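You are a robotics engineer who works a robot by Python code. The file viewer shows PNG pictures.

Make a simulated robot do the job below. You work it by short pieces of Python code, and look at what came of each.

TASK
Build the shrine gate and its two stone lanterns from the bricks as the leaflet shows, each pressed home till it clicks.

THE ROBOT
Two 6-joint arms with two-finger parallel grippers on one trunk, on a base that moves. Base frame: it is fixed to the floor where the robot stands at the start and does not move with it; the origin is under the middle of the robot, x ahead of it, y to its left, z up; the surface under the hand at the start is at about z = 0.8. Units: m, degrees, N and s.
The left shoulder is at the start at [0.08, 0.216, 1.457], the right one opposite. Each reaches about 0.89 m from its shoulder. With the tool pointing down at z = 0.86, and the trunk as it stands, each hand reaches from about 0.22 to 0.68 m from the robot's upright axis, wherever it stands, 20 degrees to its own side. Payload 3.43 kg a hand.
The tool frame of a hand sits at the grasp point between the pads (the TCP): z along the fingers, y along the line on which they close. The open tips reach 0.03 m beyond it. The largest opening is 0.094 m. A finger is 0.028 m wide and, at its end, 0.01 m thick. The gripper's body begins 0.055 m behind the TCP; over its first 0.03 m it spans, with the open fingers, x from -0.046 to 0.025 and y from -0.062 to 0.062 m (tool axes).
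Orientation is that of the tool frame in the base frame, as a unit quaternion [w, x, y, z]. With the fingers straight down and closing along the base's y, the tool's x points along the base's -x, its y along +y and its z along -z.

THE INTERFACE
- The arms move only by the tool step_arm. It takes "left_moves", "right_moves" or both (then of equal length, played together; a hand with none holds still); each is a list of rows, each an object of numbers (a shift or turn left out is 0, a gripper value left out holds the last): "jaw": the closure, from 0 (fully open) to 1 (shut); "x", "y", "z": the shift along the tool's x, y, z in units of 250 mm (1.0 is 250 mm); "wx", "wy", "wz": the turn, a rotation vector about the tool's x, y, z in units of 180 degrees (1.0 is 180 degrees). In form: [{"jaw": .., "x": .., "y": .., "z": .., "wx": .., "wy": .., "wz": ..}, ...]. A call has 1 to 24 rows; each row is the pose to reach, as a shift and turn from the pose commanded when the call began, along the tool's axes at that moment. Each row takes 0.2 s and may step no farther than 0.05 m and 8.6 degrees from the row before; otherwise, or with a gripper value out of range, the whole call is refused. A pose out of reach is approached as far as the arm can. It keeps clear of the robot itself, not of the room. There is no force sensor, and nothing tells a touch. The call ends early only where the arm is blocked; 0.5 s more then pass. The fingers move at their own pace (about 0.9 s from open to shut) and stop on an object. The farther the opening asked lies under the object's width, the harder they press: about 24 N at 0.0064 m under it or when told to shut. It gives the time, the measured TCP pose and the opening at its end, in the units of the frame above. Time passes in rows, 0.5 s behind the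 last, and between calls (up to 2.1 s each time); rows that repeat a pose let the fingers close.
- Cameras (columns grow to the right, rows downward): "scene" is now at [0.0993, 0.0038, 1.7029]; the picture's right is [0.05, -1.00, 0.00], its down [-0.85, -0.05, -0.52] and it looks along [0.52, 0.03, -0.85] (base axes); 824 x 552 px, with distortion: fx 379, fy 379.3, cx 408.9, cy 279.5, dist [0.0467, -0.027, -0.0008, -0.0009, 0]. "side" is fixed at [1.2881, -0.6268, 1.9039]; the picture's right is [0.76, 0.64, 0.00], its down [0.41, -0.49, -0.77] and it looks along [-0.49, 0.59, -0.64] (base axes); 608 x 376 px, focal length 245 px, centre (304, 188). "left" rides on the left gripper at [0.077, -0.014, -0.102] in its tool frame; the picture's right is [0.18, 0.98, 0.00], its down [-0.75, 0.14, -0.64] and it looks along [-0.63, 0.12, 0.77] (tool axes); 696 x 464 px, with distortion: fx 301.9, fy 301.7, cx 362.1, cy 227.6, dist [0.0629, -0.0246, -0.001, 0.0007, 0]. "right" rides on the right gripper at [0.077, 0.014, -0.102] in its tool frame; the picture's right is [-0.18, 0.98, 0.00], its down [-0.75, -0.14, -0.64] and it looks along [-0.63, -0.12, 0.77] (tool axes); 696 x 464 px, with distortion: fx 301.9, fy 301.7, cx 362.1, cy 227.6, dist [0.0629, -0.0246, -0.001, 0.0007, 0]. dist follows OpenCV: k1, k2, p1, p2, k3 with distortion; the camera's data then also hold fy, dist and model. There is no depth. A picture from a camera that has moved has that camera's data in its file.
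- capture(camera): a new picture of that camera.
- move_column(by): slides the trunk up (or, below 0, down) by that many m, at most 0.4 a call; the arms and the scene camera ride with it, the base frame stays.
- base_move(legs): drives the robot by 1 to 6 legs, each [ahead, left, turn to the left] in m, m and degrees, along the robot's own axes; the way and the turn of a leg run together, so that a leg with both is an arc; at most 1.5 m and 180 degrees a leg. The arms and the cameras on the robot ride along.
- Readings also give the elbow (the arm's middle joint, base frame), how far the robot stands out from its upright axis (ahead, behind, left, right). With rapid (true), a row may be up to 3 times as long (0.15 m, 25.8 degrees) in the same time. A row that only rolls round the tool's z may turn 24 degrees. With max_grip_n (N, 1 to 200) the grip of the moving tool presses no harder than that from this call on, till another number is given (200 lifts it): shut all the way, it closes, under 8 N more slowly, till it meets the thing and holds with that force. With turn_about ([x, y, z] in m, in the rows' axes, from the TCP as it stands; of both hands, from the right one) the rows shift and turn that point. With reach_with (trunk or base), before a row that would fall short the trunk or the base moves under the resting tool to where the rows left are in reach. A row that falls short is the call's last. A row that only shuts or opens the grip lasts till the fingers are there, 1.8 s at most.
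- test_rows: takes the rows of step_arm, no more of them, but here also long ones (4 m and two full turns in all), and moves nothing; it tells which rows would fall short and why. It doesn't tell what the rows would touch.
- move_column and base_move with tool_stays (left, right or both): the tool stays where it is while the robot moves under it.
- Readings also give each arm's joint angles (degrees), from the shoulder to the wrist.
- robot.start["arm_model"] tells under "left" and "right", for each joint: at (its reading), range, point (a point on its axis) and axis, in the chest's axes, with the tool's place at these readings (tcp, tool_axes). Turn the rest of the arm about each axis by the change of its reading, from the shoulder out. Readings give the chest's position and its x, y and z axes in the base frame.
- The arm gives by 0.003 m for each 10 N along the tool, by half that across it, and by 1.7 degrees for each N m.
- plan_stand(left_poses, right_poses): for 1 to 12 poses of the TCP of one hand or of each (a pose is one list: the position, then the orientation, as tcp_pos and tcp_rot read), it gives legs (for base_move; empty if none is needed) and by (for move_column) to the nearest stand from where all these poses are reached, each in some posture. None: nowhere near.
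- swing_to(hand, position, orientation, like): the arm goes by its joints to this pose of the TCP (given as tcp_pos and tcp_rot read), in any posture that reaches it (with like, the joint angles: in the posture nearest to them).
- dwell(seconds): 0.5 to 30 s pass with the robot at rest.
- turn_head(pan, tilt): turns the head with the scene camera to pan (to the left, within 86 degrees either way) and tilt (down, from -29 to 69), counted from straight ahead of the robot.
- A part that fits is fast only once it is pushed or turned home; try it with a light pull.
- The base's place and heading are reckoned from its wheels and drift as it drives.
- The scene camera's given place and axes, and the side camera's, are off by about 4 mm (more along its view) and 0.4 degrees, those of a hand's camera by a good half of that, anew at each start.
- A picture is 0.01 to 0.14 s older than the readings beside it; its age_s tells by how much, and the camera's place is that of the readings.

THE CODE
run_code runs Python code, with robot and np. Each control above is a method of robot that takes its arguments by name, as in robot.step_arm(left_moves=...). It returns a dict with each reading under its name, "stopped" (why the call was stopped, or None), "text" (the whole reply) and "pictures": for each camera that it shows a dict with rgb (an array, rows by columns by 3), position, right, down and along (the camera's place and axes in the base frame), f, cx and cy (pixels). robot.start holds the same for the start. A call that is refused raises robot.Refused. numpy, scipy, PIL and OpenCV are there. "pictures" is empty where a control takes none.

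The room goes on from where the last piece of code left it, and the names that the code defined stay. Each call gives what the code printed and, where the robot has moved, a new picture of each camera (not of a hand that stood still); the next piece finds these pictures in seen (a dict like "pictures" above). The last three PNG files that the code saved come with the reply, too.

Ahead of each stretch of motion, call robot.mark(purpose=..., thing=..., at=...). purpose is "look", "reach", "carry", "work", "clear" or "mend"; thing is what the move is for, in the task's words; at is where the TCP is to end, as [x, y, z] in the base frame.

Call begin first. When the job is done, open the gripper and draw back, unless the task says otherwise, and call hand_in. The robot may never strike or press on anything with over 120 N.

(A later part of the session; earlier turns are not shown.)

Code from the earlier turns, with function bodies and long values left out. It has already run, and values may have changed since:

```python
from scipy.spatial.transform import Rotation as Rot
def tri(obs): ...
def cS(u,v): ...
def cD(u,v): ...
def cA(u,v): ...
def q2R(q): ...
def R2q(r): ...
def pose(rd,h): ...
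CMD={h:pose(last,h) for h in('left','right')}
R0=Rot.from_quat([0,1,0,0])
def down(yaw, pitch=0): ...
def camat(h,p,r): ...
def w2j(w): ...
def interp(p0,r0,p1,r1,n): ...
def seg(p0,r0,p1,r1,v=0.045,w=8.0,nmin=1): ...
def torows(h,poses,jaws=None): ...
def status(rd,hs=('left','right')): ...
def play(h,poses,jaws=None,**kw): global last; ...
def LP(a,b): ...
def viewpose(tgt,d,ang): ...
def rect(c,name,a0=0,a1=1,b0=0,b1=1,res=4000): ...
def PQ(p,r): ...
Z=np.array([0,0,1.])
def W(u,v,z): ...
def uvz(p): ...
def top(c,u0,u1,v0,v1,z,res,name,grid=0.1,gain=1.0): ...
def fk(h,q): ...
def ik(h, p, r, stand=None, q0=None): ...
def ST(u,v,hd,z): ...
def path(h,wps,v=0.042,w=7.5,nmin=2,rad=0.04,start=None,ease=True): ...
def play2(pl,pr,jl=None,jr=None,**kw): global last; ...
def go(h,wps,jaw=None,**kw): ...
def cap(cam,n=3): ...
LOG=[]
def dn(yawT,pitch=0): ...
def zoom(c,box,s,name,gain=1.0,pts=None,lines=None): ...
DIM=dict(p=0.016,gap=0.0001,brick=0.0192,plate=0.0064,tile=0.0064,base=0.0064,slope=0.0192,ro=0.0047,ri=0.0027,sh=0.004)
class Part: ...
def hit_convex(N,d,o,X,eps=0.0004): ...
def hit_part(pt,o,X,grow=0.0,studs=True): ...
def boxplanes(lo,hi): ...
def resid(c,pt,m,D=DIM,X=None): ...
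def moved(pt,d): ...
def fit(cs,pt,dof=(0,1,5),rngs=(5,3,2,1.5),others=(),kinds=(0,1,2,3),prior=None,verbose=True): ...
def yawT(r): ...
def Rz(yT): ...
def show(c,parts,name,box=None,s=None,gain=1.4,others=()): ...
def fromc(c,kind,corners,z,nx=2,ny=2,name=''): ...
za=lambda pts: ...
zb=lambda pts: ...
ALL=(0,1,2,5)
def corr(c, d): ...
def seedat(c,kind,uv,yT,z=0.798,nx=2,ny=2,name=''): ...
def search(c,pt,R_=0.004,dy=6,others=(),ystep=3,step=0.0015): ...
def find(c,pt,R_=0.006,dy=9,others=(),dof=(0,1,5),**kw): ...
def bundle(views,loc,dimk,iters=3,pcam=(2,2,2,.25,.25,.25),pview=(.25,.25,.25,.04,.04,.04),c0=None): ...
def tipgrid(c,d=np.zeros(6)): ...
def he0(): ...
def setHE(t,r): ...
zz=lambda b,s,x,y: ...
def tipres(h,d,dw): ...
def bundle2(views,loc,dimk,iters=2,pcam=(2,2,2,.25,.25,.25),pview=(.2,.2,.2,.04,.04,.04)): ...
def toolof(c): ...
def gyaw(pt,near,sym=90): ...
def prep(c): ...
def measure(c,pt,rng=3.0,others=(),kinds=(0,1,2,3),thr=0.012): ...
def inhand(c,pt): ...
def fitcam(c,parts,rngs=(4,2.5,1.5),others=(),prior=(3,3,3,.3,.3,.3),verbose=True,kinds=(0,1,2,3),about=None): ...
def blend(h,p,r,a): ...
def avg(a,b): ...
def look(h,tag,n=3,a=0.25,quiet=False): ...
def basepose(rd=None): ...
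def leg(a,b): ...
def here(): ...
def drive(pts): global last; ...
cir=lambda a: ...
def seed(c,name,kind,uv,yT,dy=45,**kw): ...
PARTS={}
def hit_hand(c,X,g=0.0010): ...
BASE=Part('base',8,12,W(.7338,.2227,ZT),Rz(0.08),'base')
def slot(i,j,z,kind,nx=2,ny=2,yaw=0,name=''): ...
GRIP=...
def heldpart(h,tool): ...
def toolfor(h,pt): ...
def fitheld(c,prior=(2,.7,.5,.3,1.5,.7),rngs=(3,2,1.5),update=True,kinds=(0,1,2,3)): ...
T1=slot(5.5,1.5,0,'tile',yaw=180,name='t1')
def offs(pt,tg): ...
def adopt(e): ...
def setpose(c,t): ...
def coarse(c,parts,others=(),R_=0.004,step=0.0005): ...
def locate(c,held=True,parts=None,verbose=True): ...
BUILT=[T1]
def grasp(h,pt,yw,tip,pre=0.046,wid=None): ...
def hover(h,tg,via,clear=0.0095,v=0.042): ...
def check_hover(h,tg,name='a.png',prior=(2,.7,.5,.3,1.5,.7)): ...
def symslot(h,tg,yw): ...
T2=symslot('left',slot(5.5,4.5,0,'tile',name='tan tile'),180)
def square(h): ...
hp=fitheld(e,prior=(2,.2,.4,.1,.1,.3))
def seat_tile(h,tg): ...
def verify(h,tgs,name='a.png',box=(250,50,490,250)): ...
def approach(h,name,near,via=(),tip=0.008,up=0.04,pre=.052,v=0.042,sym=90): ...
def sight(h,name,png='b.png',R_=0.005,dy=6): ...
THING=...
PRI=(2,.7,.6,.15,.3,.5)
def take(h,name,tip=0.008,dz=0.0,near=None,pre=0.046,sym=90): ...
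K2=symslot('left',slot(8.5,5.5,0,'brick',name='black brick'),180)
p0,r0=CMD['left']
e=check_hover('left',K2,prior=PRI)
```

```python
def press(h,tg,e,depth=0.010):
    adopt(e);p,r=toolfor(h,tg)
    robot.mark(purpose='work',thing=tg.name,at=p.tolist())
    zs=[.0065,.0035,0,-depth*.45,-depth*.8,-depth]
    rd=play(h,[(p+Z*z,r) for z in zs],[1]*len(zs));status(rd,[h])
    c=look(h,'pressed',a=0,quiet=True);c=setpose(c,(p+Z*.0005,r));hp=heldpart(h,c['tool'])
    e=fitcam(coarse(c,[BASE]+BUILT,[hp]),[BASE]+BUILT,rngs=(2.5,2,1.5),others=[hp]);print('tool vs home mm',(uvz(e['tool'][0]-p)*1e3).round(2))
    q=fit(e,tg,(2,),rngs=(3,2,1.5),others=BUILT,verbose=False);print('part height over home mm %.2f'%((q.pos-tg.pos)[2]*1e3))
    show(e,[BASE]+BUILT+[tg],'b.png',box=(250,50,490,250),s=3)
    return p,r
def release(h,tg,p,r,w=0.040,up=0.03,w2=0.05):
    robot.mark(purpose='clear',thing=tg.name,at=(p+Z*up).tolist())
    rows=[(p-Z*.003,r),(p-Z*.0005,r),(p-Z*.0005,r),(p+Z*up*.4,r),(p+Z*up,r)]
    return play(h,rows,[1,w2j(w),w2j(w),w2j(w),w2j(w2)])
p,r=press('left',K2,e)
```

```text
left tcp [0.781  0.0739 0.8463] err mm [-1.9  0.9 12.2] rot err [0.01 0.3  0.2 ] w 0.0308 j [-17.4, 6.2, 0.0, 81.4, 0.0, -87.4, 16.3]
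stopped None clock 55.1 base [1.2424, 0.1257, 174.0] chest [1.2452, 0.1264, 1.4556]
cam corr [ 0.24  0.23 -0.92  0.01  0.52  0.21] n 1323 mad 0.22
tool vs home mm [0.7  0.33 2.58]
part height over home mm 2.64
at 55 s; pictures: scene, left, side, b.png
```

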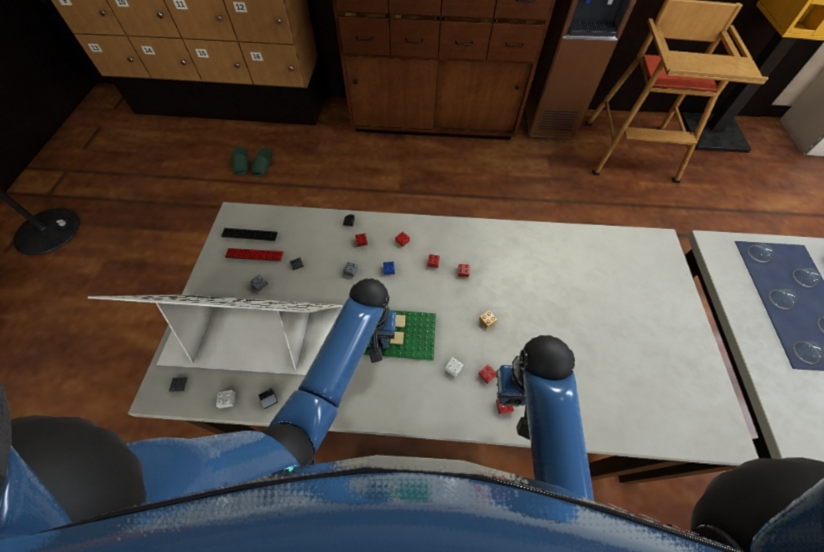

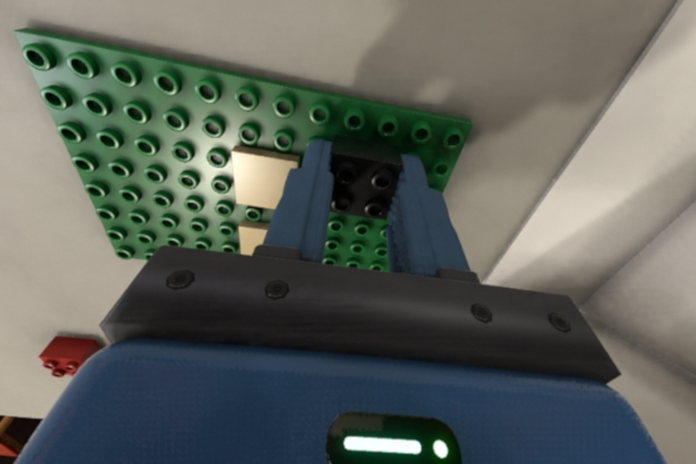

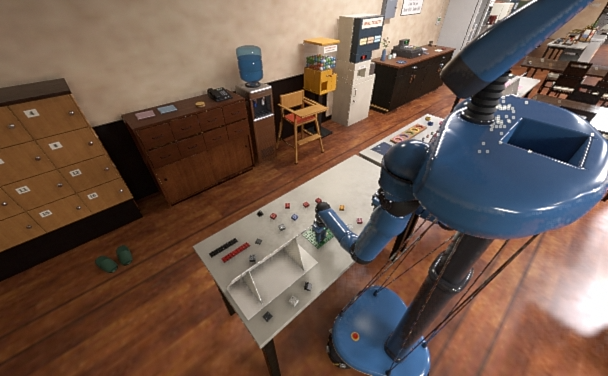

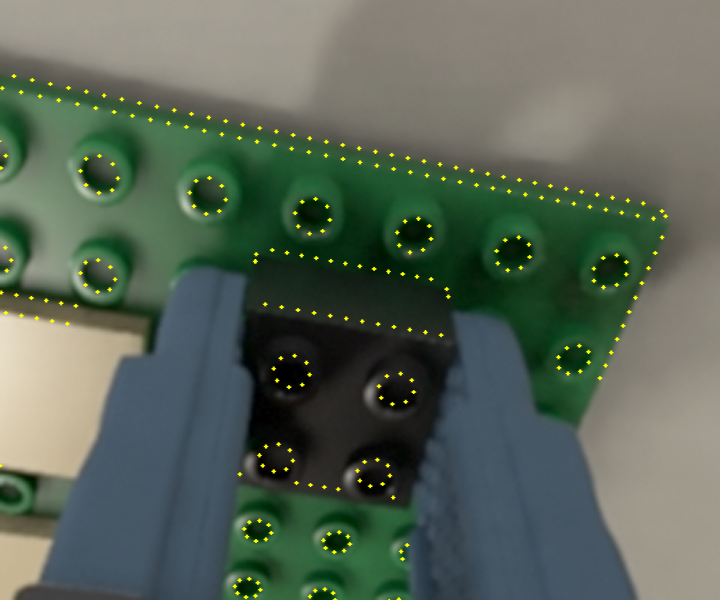

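```python
c=look('left','pressed',n=8,a=0,quiet=True);c=setpose(c,(p+Z*.0026,r));hp=heldpart('left',c['tool'])
e=fitcam(coarse(c,[BASE]+BUILT,[hp]),[BASE]+BUILT,rngs=(2.5,2,1.5),others=[hp],prior=(3,3,3,1,1,1));print('tool vs home mm',(uvz(e['tool'][0]-p)*1e3).round(2),np.degrees((e['tool'][1]*r.inv()).as_rotvec()))
hp=fitheld(e,prior=(2,1,2,1,2,1),update=False);offs(hp,K2)
hp=fitheld(e,prior=PRI,update=False);offs(hp,K2)
show(e,[BASE,hp],'a.png',box=(290,100,450,250),s=7,gain=2.2);
for c in LOG:
    if c['tag'] in('t1 down','t1 press','t1 released','t1 pressed','pressed'): print(c['tag'],(c['tcp'][0]-c['cmd'][0])*1e3,(c['camtool'][0]-c['cmd'][0])*1e3)
```

```text
cam corr [ 0.76 -0.26 -0.03  0.    0.54  0.21] n 1320 mad 0.22
tool vs home mm [0.72 0.34 2.57] [0.004 0.538 0.213]
held kB d [-0.31  0.11 -0.71  0.16 -0.41  0.03] t mm [-1.21 -0.09 37.2 ] n 118 mad 0.21
off target mm(u,v,z) [0.06 0.18 3.29] deg [0.22 0.93 0.18]
held kB d [-0.42  0.19 -0.35  0.   -0.09  0.04] t mm [-1.31 -0.01 37.56] n 117 mad 0.23
off target mm(u,v,z) [-0.05  0.1   2.94] deg [0.02 0.63 0.18]
t1 down [-2.2257 -0.5553  1.3665] [-3.9562 -0.8252  1.5087]
t1 press [-1.5257 -0.2553  4.8665] [-1.5514 -0.4596  4.1597]
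t1 released [-1.2584  0.2528  0.1   ] [-1.526  -1.0007 -1.1863]
t1 pressed [-1.5584  1.0528 11.2   ] [-2.2184 -0.7463  9.9134]
pressed [-1.9383  0.9276 12.1882] [ 0.8351  1.4816 11.1921]
pressed [-1.9383  0.9276 12.1882] [ 0.8351  1.4816 11.1921]
at 55 s; pictures: a.png
```

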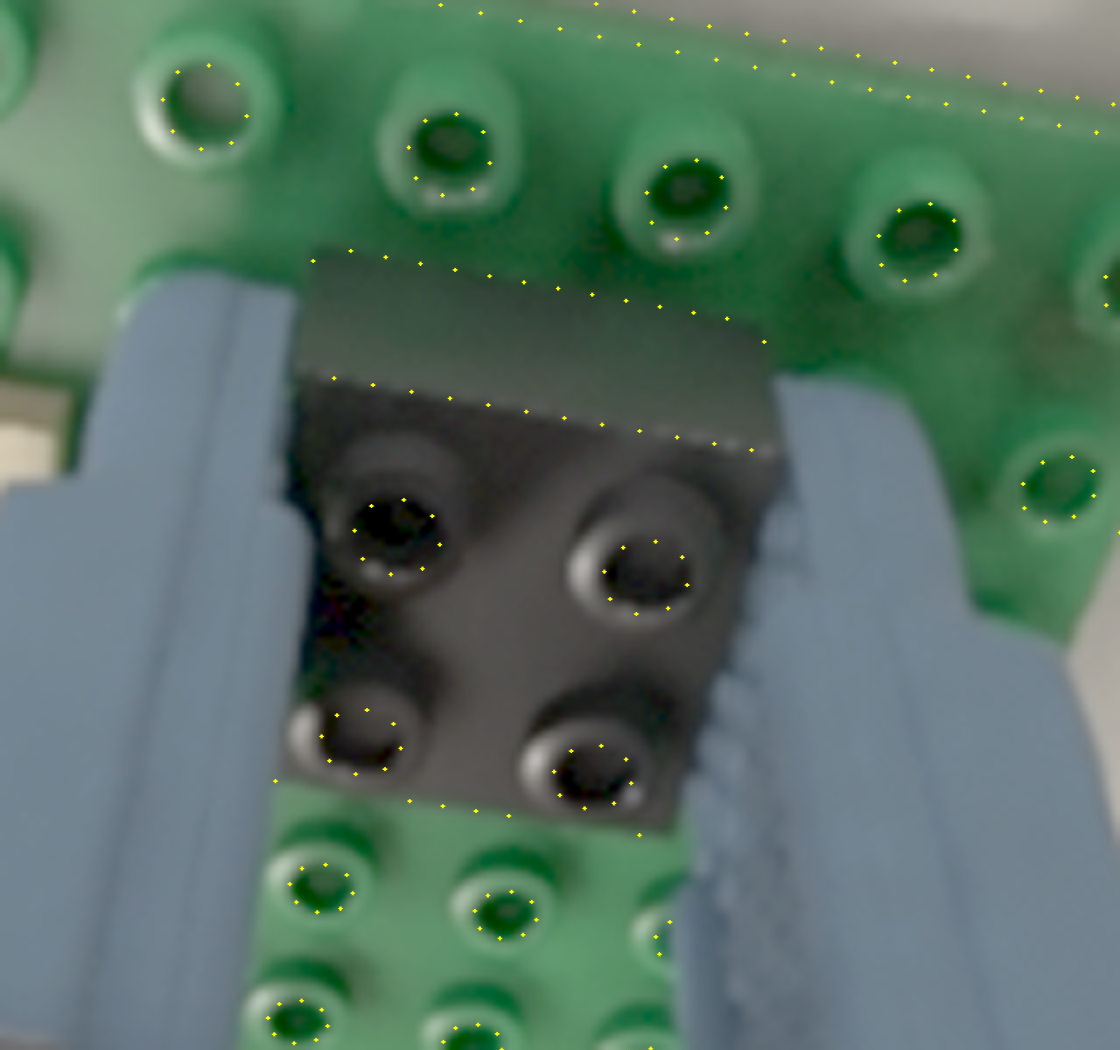

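```python
def state(h,tg,p,r,png='b.png'):
    c=look(h,'pressed',a=0,quiet=True);c=setpose(c,(p+Z*.001,r));hp=heldpart(h,c['tool'])
    e=fitcam(coarse(c,[BASE]+BUILT,[hp]),[BASE]+BUILT,rngs=(2.5,2,1.5),others=[hp],prior=(3,3,3,.6,.6,.6),verbose=False)
    print('tool vs home mm',(uvz(e['tool'][0]-p)*1e3).round(2),'deg',np.degrees((e['tool'][1]*r.inv()).as_rotvec()).round(2),'give mm %.1f'%((e['tool'][0]-CMD[h][0])[2]*1e3))
    q=fit(e,moved(tg,np.array([0,0,1.,0,0,0])),(2,),rngs=(3,2,1.5),others=BUILT,verbose=False);print('part height over home mm %.2f'%((q.pos-tg.pos)[2]*1e3))
    show(e,[BASE]+BUILT+[tg],png,box=(250,50,490,250),s=3);return e
rd=play('left',[(p-Z*z,r) for z in(.0125,.0145)],[1]*2);status(rd,['left']);e=state('left',K2,p,r)
```

```text
left tcp [0.781  0.074  0.8461] err mm [-1.9  1.  16.5] rot err [0.01 0.3  0.31] w 0.0307 j [-17.3, 6.4, 0.0, 80.9, 0.0, -87.2, 16.4]
stopped None clock 55.8 base [1.2424, 0.1257, 174.0] chest [1.2465, 0.1257, 1.4564]
tool vs home mm [0.68 0.38 2.34] deg [-0.07  0.59  0.27] give mm 16.8
part height over home mm 2.70
at 56 s; pictures: scene, side, b.png
```

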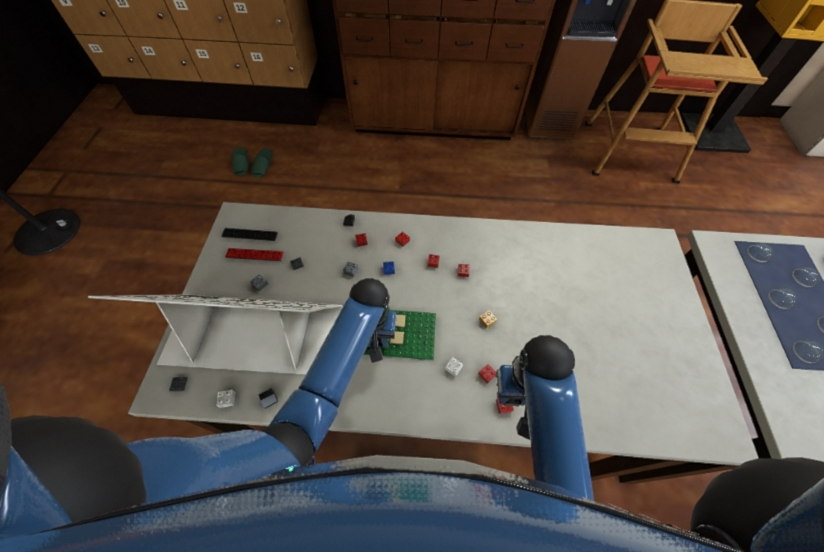

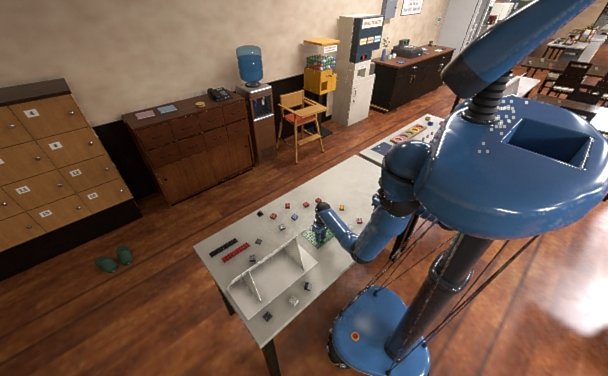

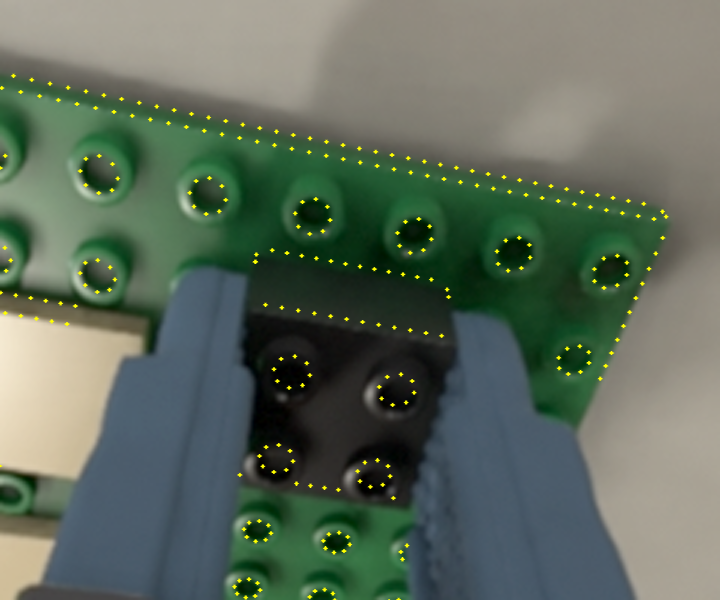

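```python
robot.mark(purpose='mend',thing='black brick',at=(p+Z*.002).tolist())
rows=[(p-Z*.006,r),(p+Z*.001,r),(p+Z*.002,r),(p+Z*.002,r)]
rd=play('left',rows,[1,1,1,w2j(.040)]);status(rd,['left'])
BUILT.append(K2);e=verify('left',[K2,T2]);BUILT.pop()
q=fit(e,moved(K2,np.array([0,0,2.5,0,0,0])),(0,1,2,3,4,5),others=BUILT,rngs=(3,2,1.5));offs(q,K2)
show(e,[BASE,q],'b.png',box=(290,100,450,250),s=6,gain=2.2);
```

```text
left tcp [0.7821 0.0739 0.846 ] err mm [-0.8  0.9 -0.1] rot err [ 0.09 -0.17  0.2 ] w 0.0397 j [-17.2, 6.0, 0.0, 81.9, 0.2, -88.0, 16.1]
stopped None clock 57.1 base [1.2424, 0.1258, 174.0] chest [1.2407, 0.1257, 1.4568]
cam corr [ 0.11  0.28 -0.83  0.08  0.02  0.12] n 1405 mad 0.22
vision-cmd mm(u,v,z) [ 0.14 -0.2   0.67] deg [0.08 0.02 0.12]
black brick height only: 2.75 mm; free: off target mm(u,v,z) [0.62 0.41 4.2 ] deg [ 0.    0.   -0.29]
tan tile height only: 0.28 mm; free: off target mm(u,v,z) [-2700.28  1776.3  -4857.07] deg [0.   0.   2.05]
fit black brick uvz [0.7656 0.1746 0.81  ] yawT 0.03 d [-0.26 -0.07  1.29 -1.06  1.96 -0.03] n 153 mad 0.23
off target mm(u,v,z) [-0.25 -0.11  3.79] deg [-1.06  1.96 -0.03]
at 57 s; pictures: scene, right, left, side, a.png, b.png
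```

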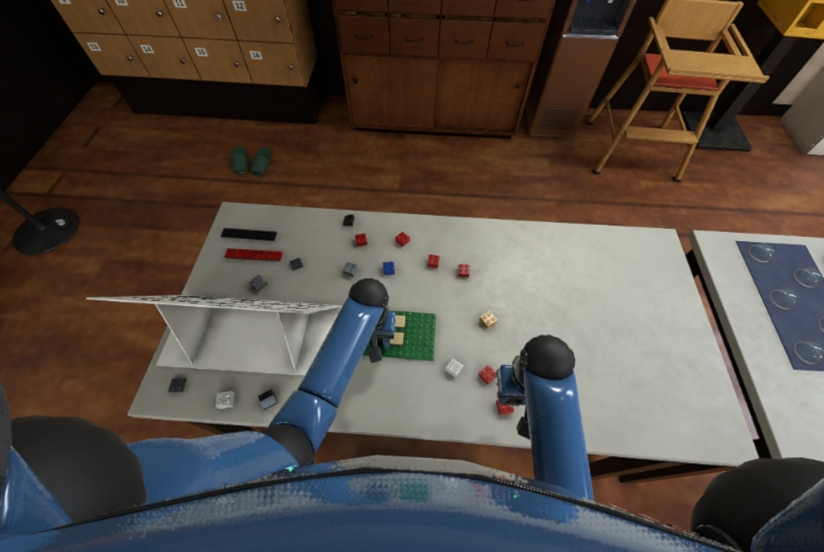

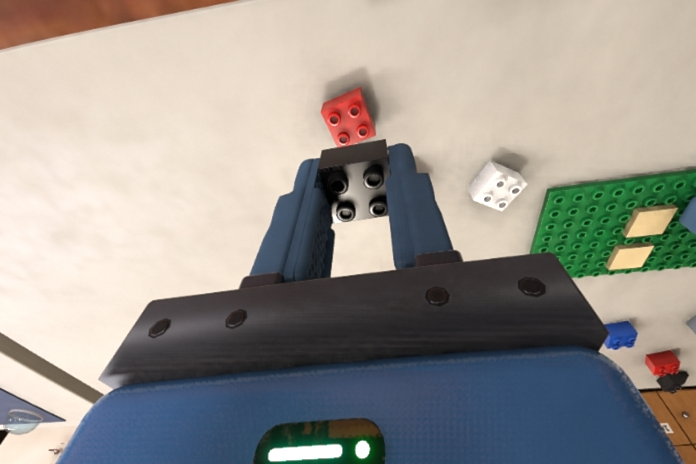

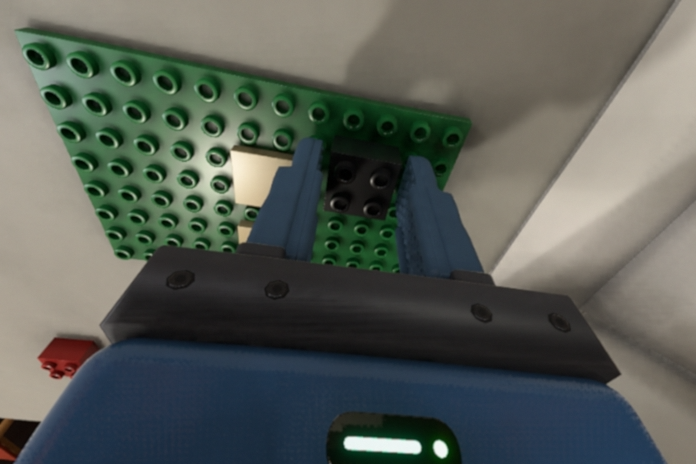

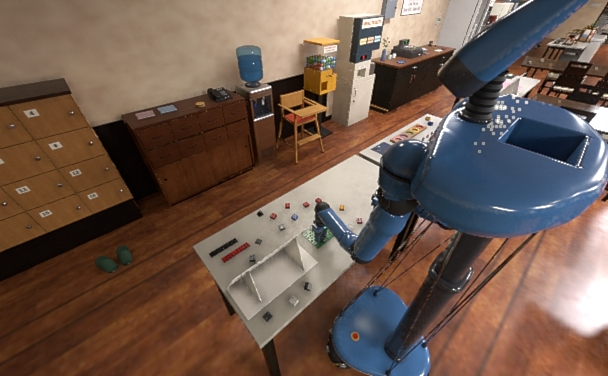

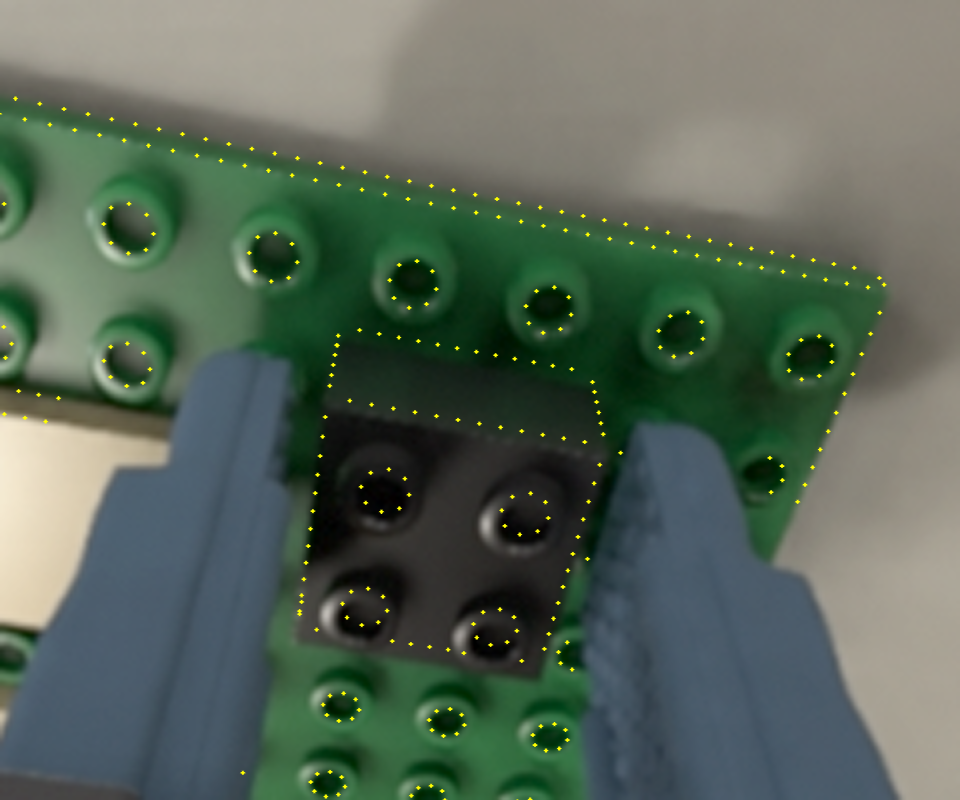

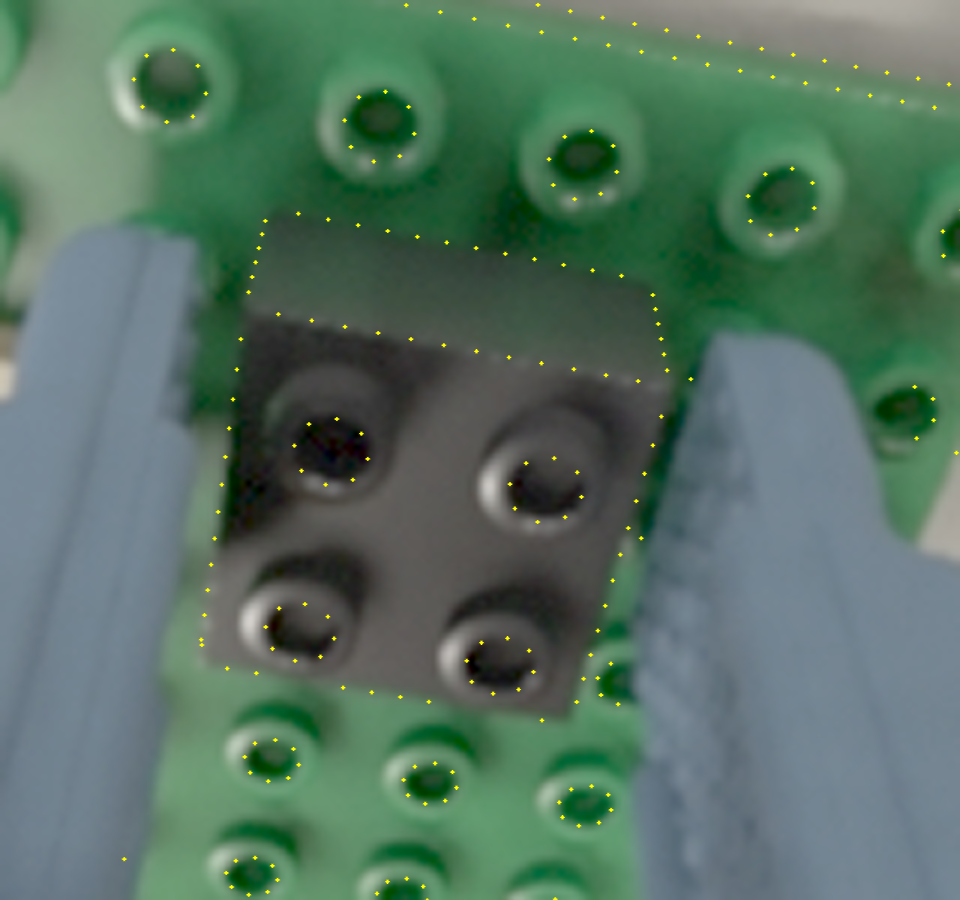

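```python
adopt(e)
def toppress(h,tg,r,depth=0.011,at=None,w=.006,pre=()):
    top_=(tg.pos if at is None else at)+Z*(DIM[tg.kind]+(0 if tg.kind=='tile' else DIM['sh'])+0.030)
    robot.mark(purpose='work',thing=tg.name,at=top_.tolist())
    rows=list(pre)+[(top_+Z*z,r) for z in(.008,.008,.008,.003,-depth*.3,-depth*.7,-depth)]
    rd=play(h,rows,[None]*(len(pre)+1)+[w2j(w)]*6);status(rd,[h]);return top_
def topstate(h,tg,top_,r,png='b.png'):
    c=look(h,'pressed',a=0,quiet=True);c=setpose(c,(top_+Z*.001,r));oth=[tg]
    e=fitcam(coarse(c,[BASE]+BUILT,oth),[BASE]+BUILT,rngs=(2.5,2,1.5),others=oth,prior=(3,3,3,.6,.6,.6),verbose=False)
    print('tips vs home top mm',(uvz(e['tool'][0]-top_)*1e3).round(2),'deg',np.degrees((e['tool'][1]*r.inv()).as_rotvec()).round(2),'give mm %.1f'%((e['tool'][0]-CMD[h][0])[2]*1e3))
    show(e,[BASE]+BUILT+[tg],png,box=(250,50,490,250),s=3,gain=1.8);return e
r=dn(180.08)
tp=toppress('left',K2,r,pre=[(p+Z*.012,r)]);e=topstate('left',K2,tp,r)
```

```text
left tcp [0.7809 0.0742 0.86  ] err mm [-1.2  0.9 11.1] rot err [ 0.01  0.11 -0.03] w 0.0051 j [-17.2, 6.1, 0.0, 83.9, 0.1, -90.1, 15.6]
stopped None clock 60.1 base [1.2424, 0.1257, 174.0] chest [1.2447, 0.1248, 1.4562]
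tips vs home top mm [ 0.11 -0.92  0.36] deg [ 0.08  0.13 -0.26] give mm 11.4
at 60 s; pictures: scene, left, side, b.png
```

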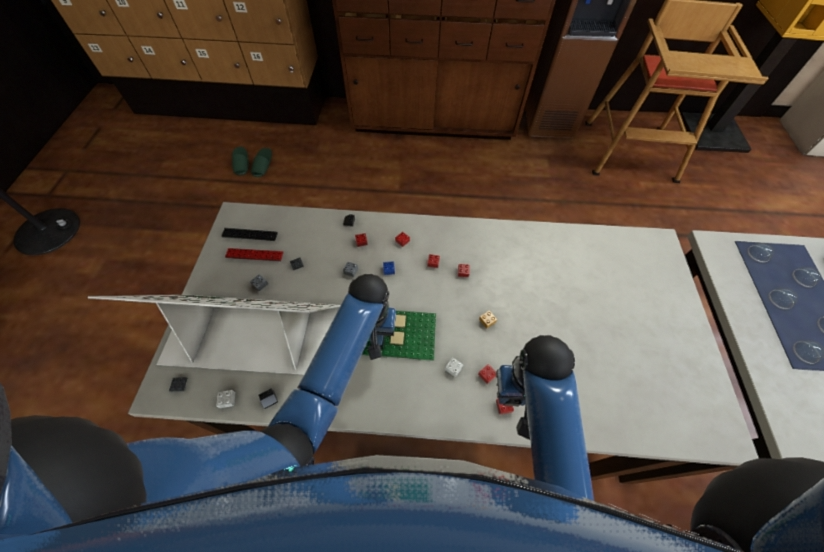

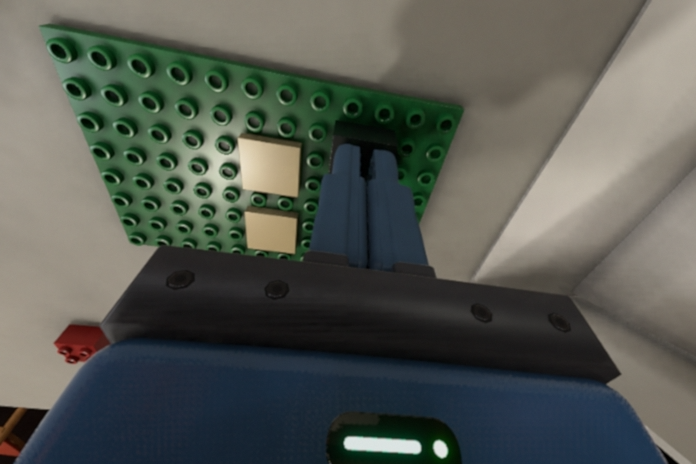

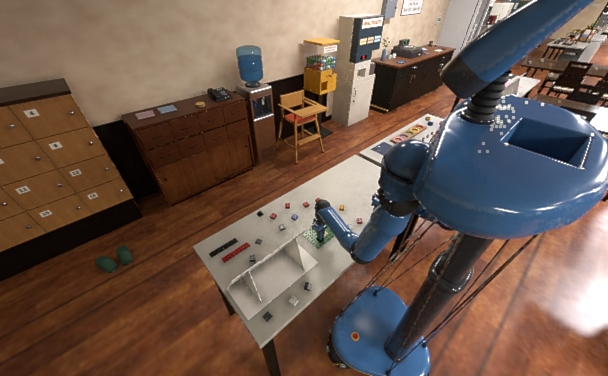

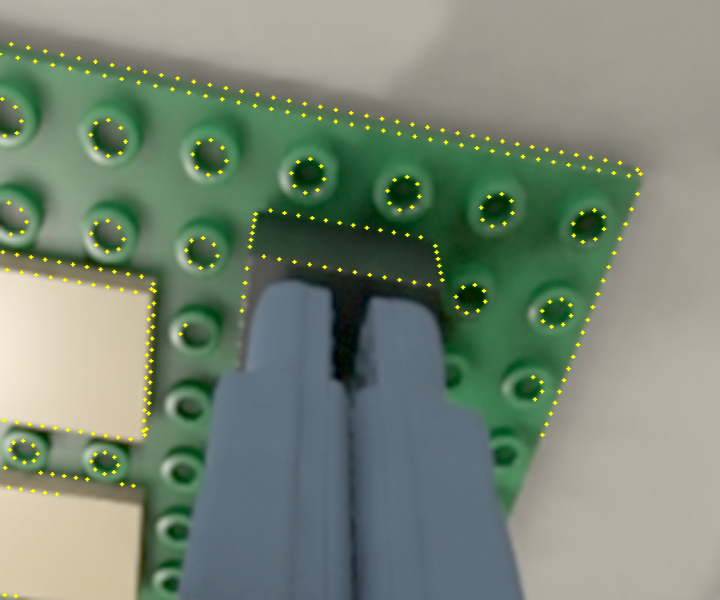

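```python
def liftoff(h,tg,top_,r,up=0.025,w=0.05):
    robot.mark(purpose='clear',thing=tg.name,at=(top_+Z*up).tolist())
    return play(h,[(top_+Z*z,r) for z in(-.001,up*.45,up)],[None,w2j(.02),w2j(w)])
def verify(h,tgs,name='a.png',box=(250,30,490,230),ref=None):
    c=look(h,'verify',a=0,quiet=True);ref=ref or [BASE]+[q for q in BUILT]
    e=locate(c,held=False,parts=ref)
    for tg in tgs:
        oth=[q for q in [BASE]+BUILT if q is not tg]
        try:
            q=fit(e,moved(tg,np.array([0,0,1.,0,0,0])),(2,),rngs=(3,2,1.5),others=oth,verbose=False);q2=fit(e,q,(0,1,2,5),rngs=(2,1.5),others=oth,verbose=False,prior=(2,2,2,2))
            print(tg.name,'height only: %.2f mm'%((q.pos-tg.pos)[2]*1e3),end='; free: ');offs(q2,tg)
        except Exception as ex: print(tg.name,'not seen',ex)
    show(e,[BASE]+BUILT,name,box=box,s=4,gain=1.8);return e
liftoff('left',K2,tp,r);BUILT.append(K2);e=verify('left',[K2,T2])
for u,v in((.73,.365),(.635,.17),(.635,.235),(.9,-.28)):
    for z in(.832,.89):
        q_,er,pts=ik('left',W(u,v,z),dn(180));print(u,v,z,q_,er,uvz(pts[3]).round(3))
S5=cap('scene');top(S5,0.6,1.0,-0.35,0.6,0.81,1300,'c.png');
```

```text
cam corr [-0.29  0.19 -0.13 -0.09 -0.09 -0.21] n 1942 mad 0.19
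vision-cmd mm(u,v,z) [-0.18 -0.84 -0.13] deg [-0.09 -0.09 -0.21]
black brick height only: 0.18 mm; free: off target mm(u,v,z) [-0.23 -0.18 -0.42] deg [0.   0.   0.07]
tan tile height only: 0.33 mm; free: off target mm(u,v,z) [-0.   -0.21  0.38] deg [0.   0.   0.17]
0.73 0.365 0.832 [-37.2  29.7   0.   44.1   0.  -73.9  35.7] 0.0 [0.969 0.193 1.161]
0.73 0.365 0.89 [-37.2  25.8   0.   61.5   0.  -87.3  35.7] 0.0 [0.986 0.181 1.147]
0.635 0.17 0.832 [-12.8  32.5   0.   39.2   0.  -71.7  11.2] 0.0 [0.919 0.113 1.172]
0.635 0.17 0.89 [-12.7  27.8   0.   58.2   0.  -86.   11.2] 0.0 [0.943 0.109 1.154]
0.635 0.235 0.832 [-19.6  39.1   0.   27.    0.  -66.1  18.1] 0.0 [0.897 0.149 1.199]
0.635 0.235 0.89 [-19.6  31.6   0.   51.9   0.  -83.5  18.1] 0.0 [0.931 0.138 1.168]
0.9 -0.28 0.832 [ 53.9  12.3   0.   70.9  -0.  -83.3 -55.4] 0.0 [ 1.077 -0.024  1.111]
0.9 -0.28 0.89 [ 53.9  10.9   0.   83.3  -0.  -94.3 -55.4] 0.0 [ 1.081 -0.017  1.108]
at 62 s; pictures: scene, left, side, a.png, c.png
```

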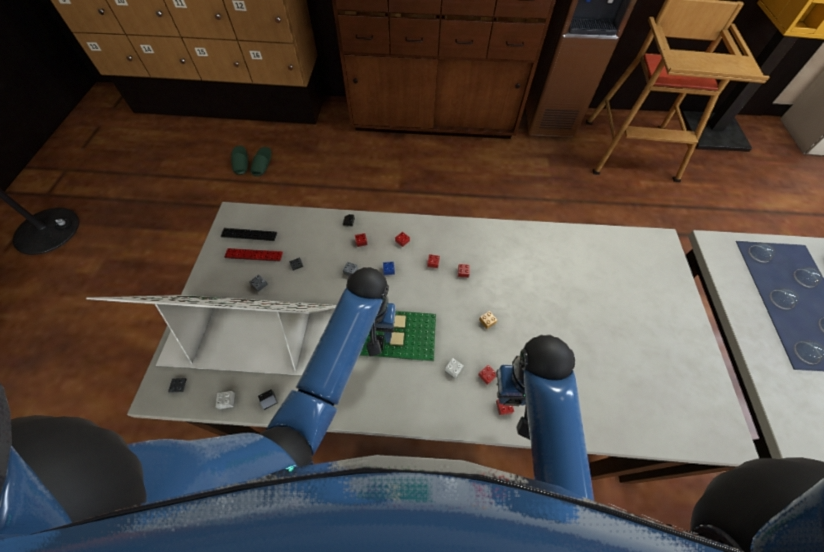

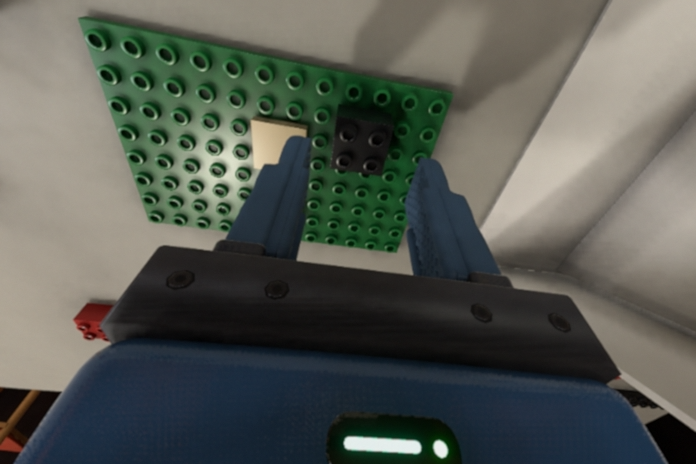

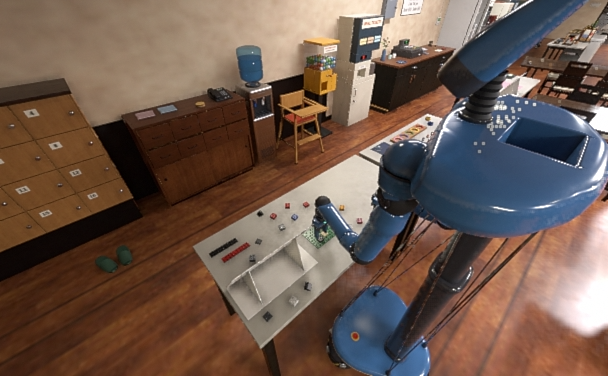

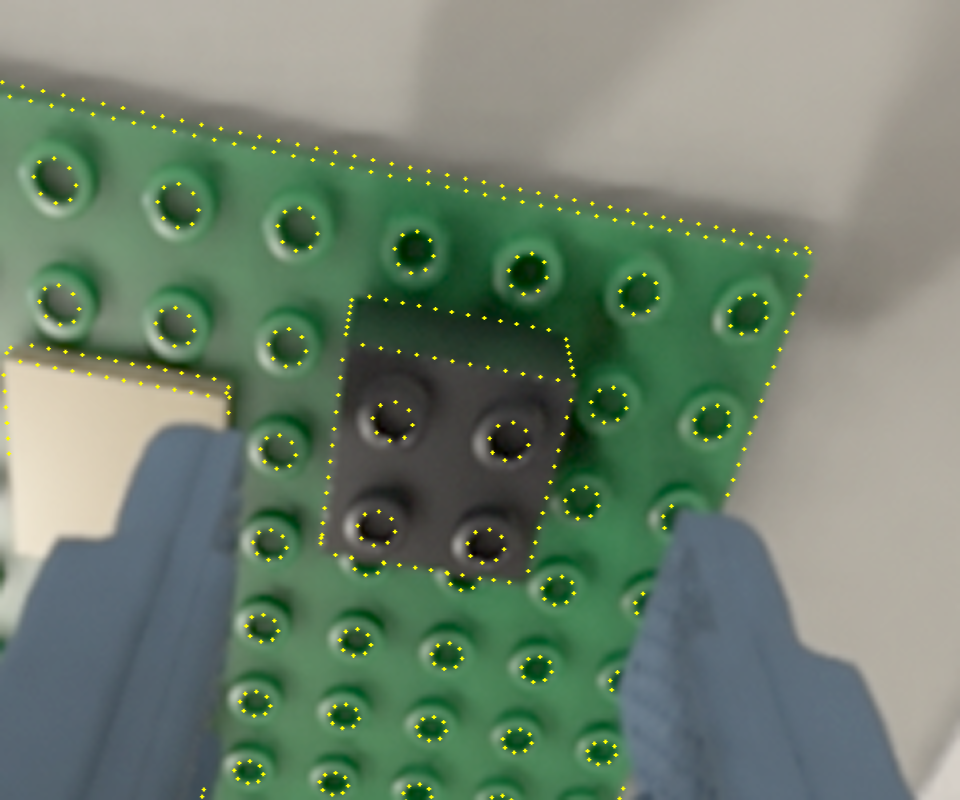

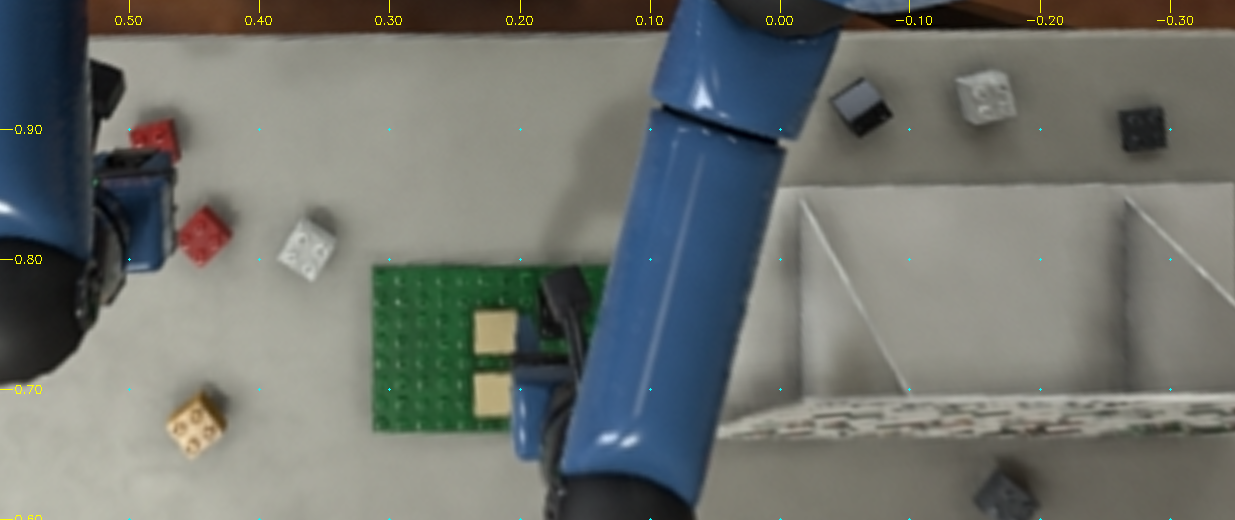

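```python
adopt(e)
c=look('right','pre',a=0.3);fitheld(c,prior=PRI)
K1=symslot('right',slot(2.5,5.5,0,'brick',name='black brick'),180)
p,r=toolfor('right',K1);hv=p+Z*.0095
wB=PARTS['wB'];pg=wB.pos+Z*.038
a=path('left',[(W(.915,.165,.89),dn(185)),(pg+Z*.04,dn(gyaw(wB,190)))],rad=.07)
b=[CMD['right']]*2+path('right',[(hv+Z*.035,r),(hv,r)])
robot.mark(purpose='carry',thing='black brick',at=p.tolist())
rd=play2(a,b,w2j(.052),1);status(rd)
q=sight('left','wB');e=check_hover('right',K1,prior=PRI)
```

```text
right pre meas-cmd mm [-2.5   1.02  0.18] deg [-0.09  0.1  -0.03] | rd-cam [-0.3  1.   0.6] w 0.0307
held kA d [-0.21 -0.49  0.29 -0.02 -0.04  0.14] t mm [-0.61 -0.04 35.89] n 119 mad 0.22
left tcp [ 0.9036 -0.2722  0.8756] err mm [ 0.8  1.6 -2.2] rot err [ 0.46 -0.09  0.08] w 0.0524 j [45.2, -8.1, 0.0, 102.7, 0.3, -94.9, -32.9]
right tcp [0.7949 0.1691 0.8514] err mm [-0.2  0.8 -0.2] rot err [ 0.09 -0.08  0.17] w 0.0307 j [-30.6, 12.6, 0.0, 74.3, -0.1, -87.0, 31.8]
stopped None clock 64.5 base [1.2424, 0.1257, 174.0] chest [1.2412, 0.1257, 1.4569]
left wB hover meas-cmd mm [ 1.18  2.   -1.91] deg [ 0.47 -0.06  0.05] | rd-cam [-0.8 -0.7 -0.6] w 0.0524
fit wB uvz [ 0.9292 -0.1559  0.7998] yawT 13.16 d [-0.12 -0.16 -0.57] n 172 mad 0.26
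fit wB uvz [ 0.9298 -0.1557  0.8009] yawT 13.23 d [0.59 0.12 1.13 0.07] n 172 mad 0.22
right black brick hover meas-cmd mm [-0.76  0.95 -0.16] deg [ 0.1  -0.05  0.15] | rd-cam [ 1.1 -0.4 -0.1] w 0.0307
cam corr [-0.1  -0.18  0.14  0.06  0.06 -0.05] n 1458 mad 0.23
vision-cmd mm(u,v,z) [ 0.49 -0.62  0.14] deg [ 0.06  0.06 -0.05]
held kA d [ 0.32  0.2  -0.3   0.01 -0.15  0.02] t mm [-0.29  0.15 35.6 ] n 118 mad 0.29
off target mm(u,v,z) [ 0.55 -0.56  9.9 ] deg [ 0.12  0.2  -0.03]
at 65 s; pictures: scene, right, left, side, b.png, a.png
```

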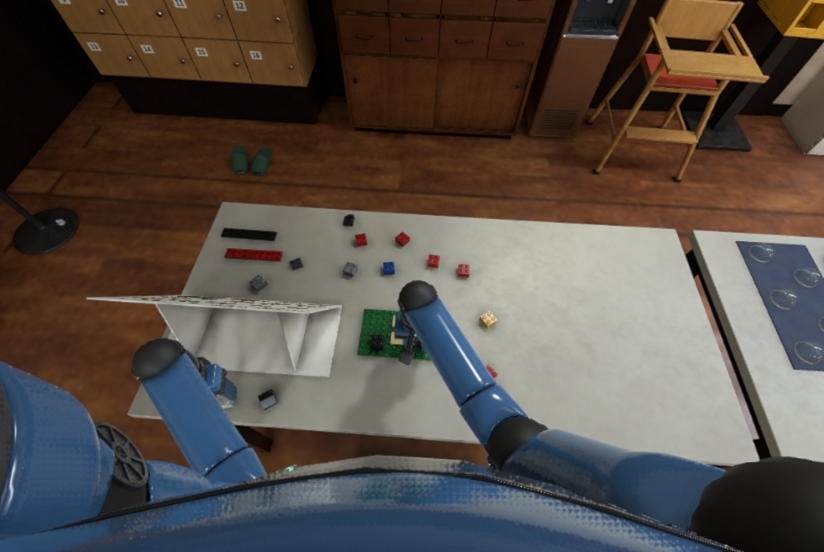

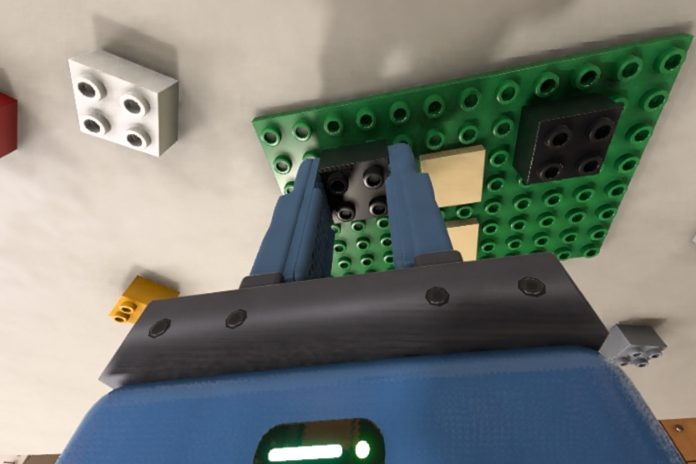

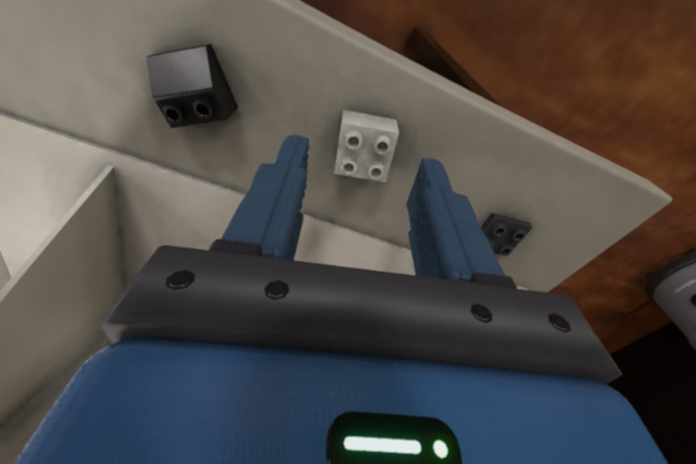

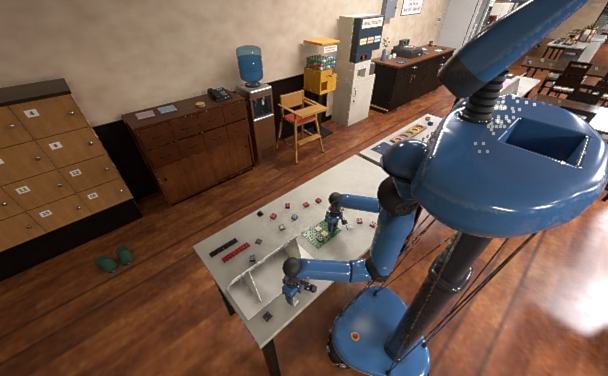

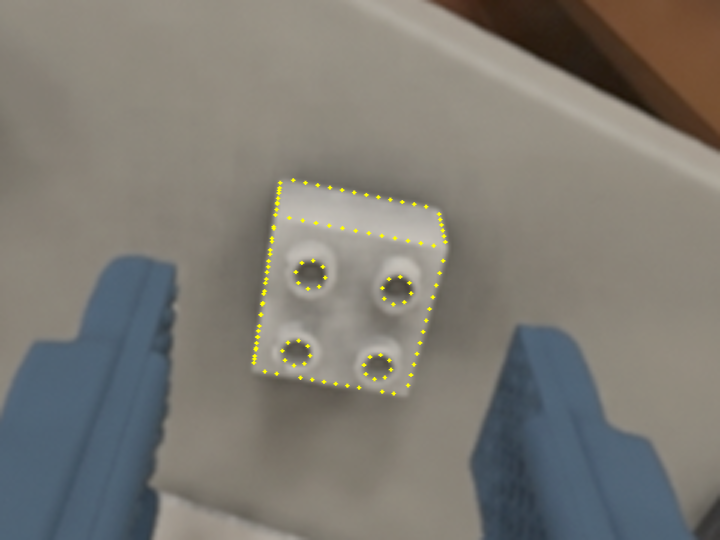

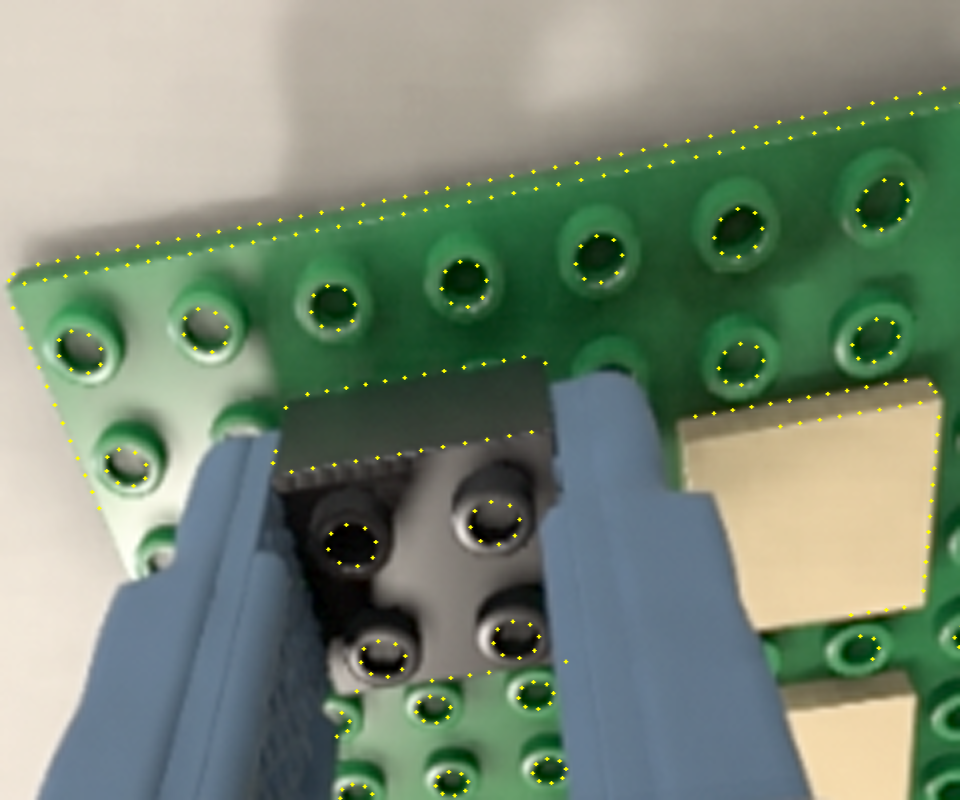

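```python
def setdown(h,tg,e,w=0.039):
    adopt(e);p,r=toolfor(h,tg)
    robot.mark(purpose='carry',thing=tg.name,at=p.tolist())
    rows=[(p+Z*z,r) for z in(.007,.004,.0012,.0012)]
    rd=play(h,rows,[1]*3+[w2j(w)])
    c=look(h,'set',a=0,quiet=True);s=moved(tg,np.array([0,0,2.5,0,0,0]));s.loose=1
    c=setpose(c,CMD[h]);ref=[BASE]+BUILT
    e=fitcam(coarse(c,ref,[s]),ref,rngs=(2.5,2,1.5),others=[s],verbose=False)
    print('vision-cmd',(uvz(e['tool'][0]-CMD[h][0])*1e3).round(2))
    q=fit(e,s,(2,),rngs=(3,2,1.5),others=BUILT,verbose=False);q2=fit(e,s,(0,1,2,5),rngs=(3,2,1.5),others=BUILT,verbose=False,prior=(2,2,1,2))
    hz=(q.pos-tg.pos)[2]*1e3;print('set: height only %.2f; free'%hz,end=' ');d,a=offs(q2,tg)
    show(e,ref+[s],'b.png',box=(250,50,490,250),s=3,gain=1.8)
    ok=hz<3.6 and np.hypot(d[0],d[1])<1.1 and abs(a[2])<2
    return ok,p,r,e
def flat(r): return dn(round(yawT(r*R0.inv())/90)*90+yawT(BASE.rot))
def seat(h,tg,e,depth=0.011,**kw):
    ok,p,r,e=setdown(h,tg,e)
    if not ok: print('NOT SITTING WELL');return None
    return finish(h,tg,p,r,depth,**kw)
def finish(h,tg,p,r,depth=0.011,at=None,also=(),up=0.025):
    r=flat(r);top_=tg.pos+Z*(DIM[tg.kind]+DIM['sh']+0.030)
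    pre=[(p+(top_-p)*[0,0,.6]+Z*.004,r)] if top_[2]-p[2]>0.012 else []
    tp=toppress(h,tg,r,depth,at=at,pre=pre);topstate(h,tg,tp,r)
    liftoff(h,tg,tp,r,up);BUILT.append(tg);e=verify(h,[tg]+list(also));adopt(e);return e
e=seat('right',K1,e,also=[K2])
```

```text
vision-cmd [ 1.04 -0.23  0.06]
set: height only 3.27; free off target mm(u,v,z) [ 0.08 -0.06  3.38] deg [ 0.    0.   -0.25]
right tcp [0.7936 0.1692 0.8591] err mm [-0.9  0.7 10.2] rot err [-0.09  0.35 -0.15] w 0.0053 j [-30.5, 12.7, 0.0, 75.3, 0.0, -87.9, 32.2]
stopped None clock 68.7 base [1.2424, 0.1258, 174.0] chest [1.2453, 0.1276, 1.4566]
tips vs home top mm [ 0.54 -0.44  0.29] deg [-0.03  0.36 -0.41] give mm 11.3
cam corr [ 0.37 -0.    0.16 -0.11 -0.23 -0.38] n 2068 mad 0.21
vision-cmd mm(u,v,z) [0.37 0.05 0.16] deg [-0.11 -0.23 -0.38]
black brick height only: 0.12 mm; free: off target mm(u,v,z) [-0.03 -0.13  0.02] deg [ 0.    0.   -0.05]
black brick height only: 0.01 mm; free: off target mm(u,v,z) [0.25 0.24 0.51] deg [0.   0.   0.14]
at 70 s; pictures: scene, right, side, b.png, a.png
```

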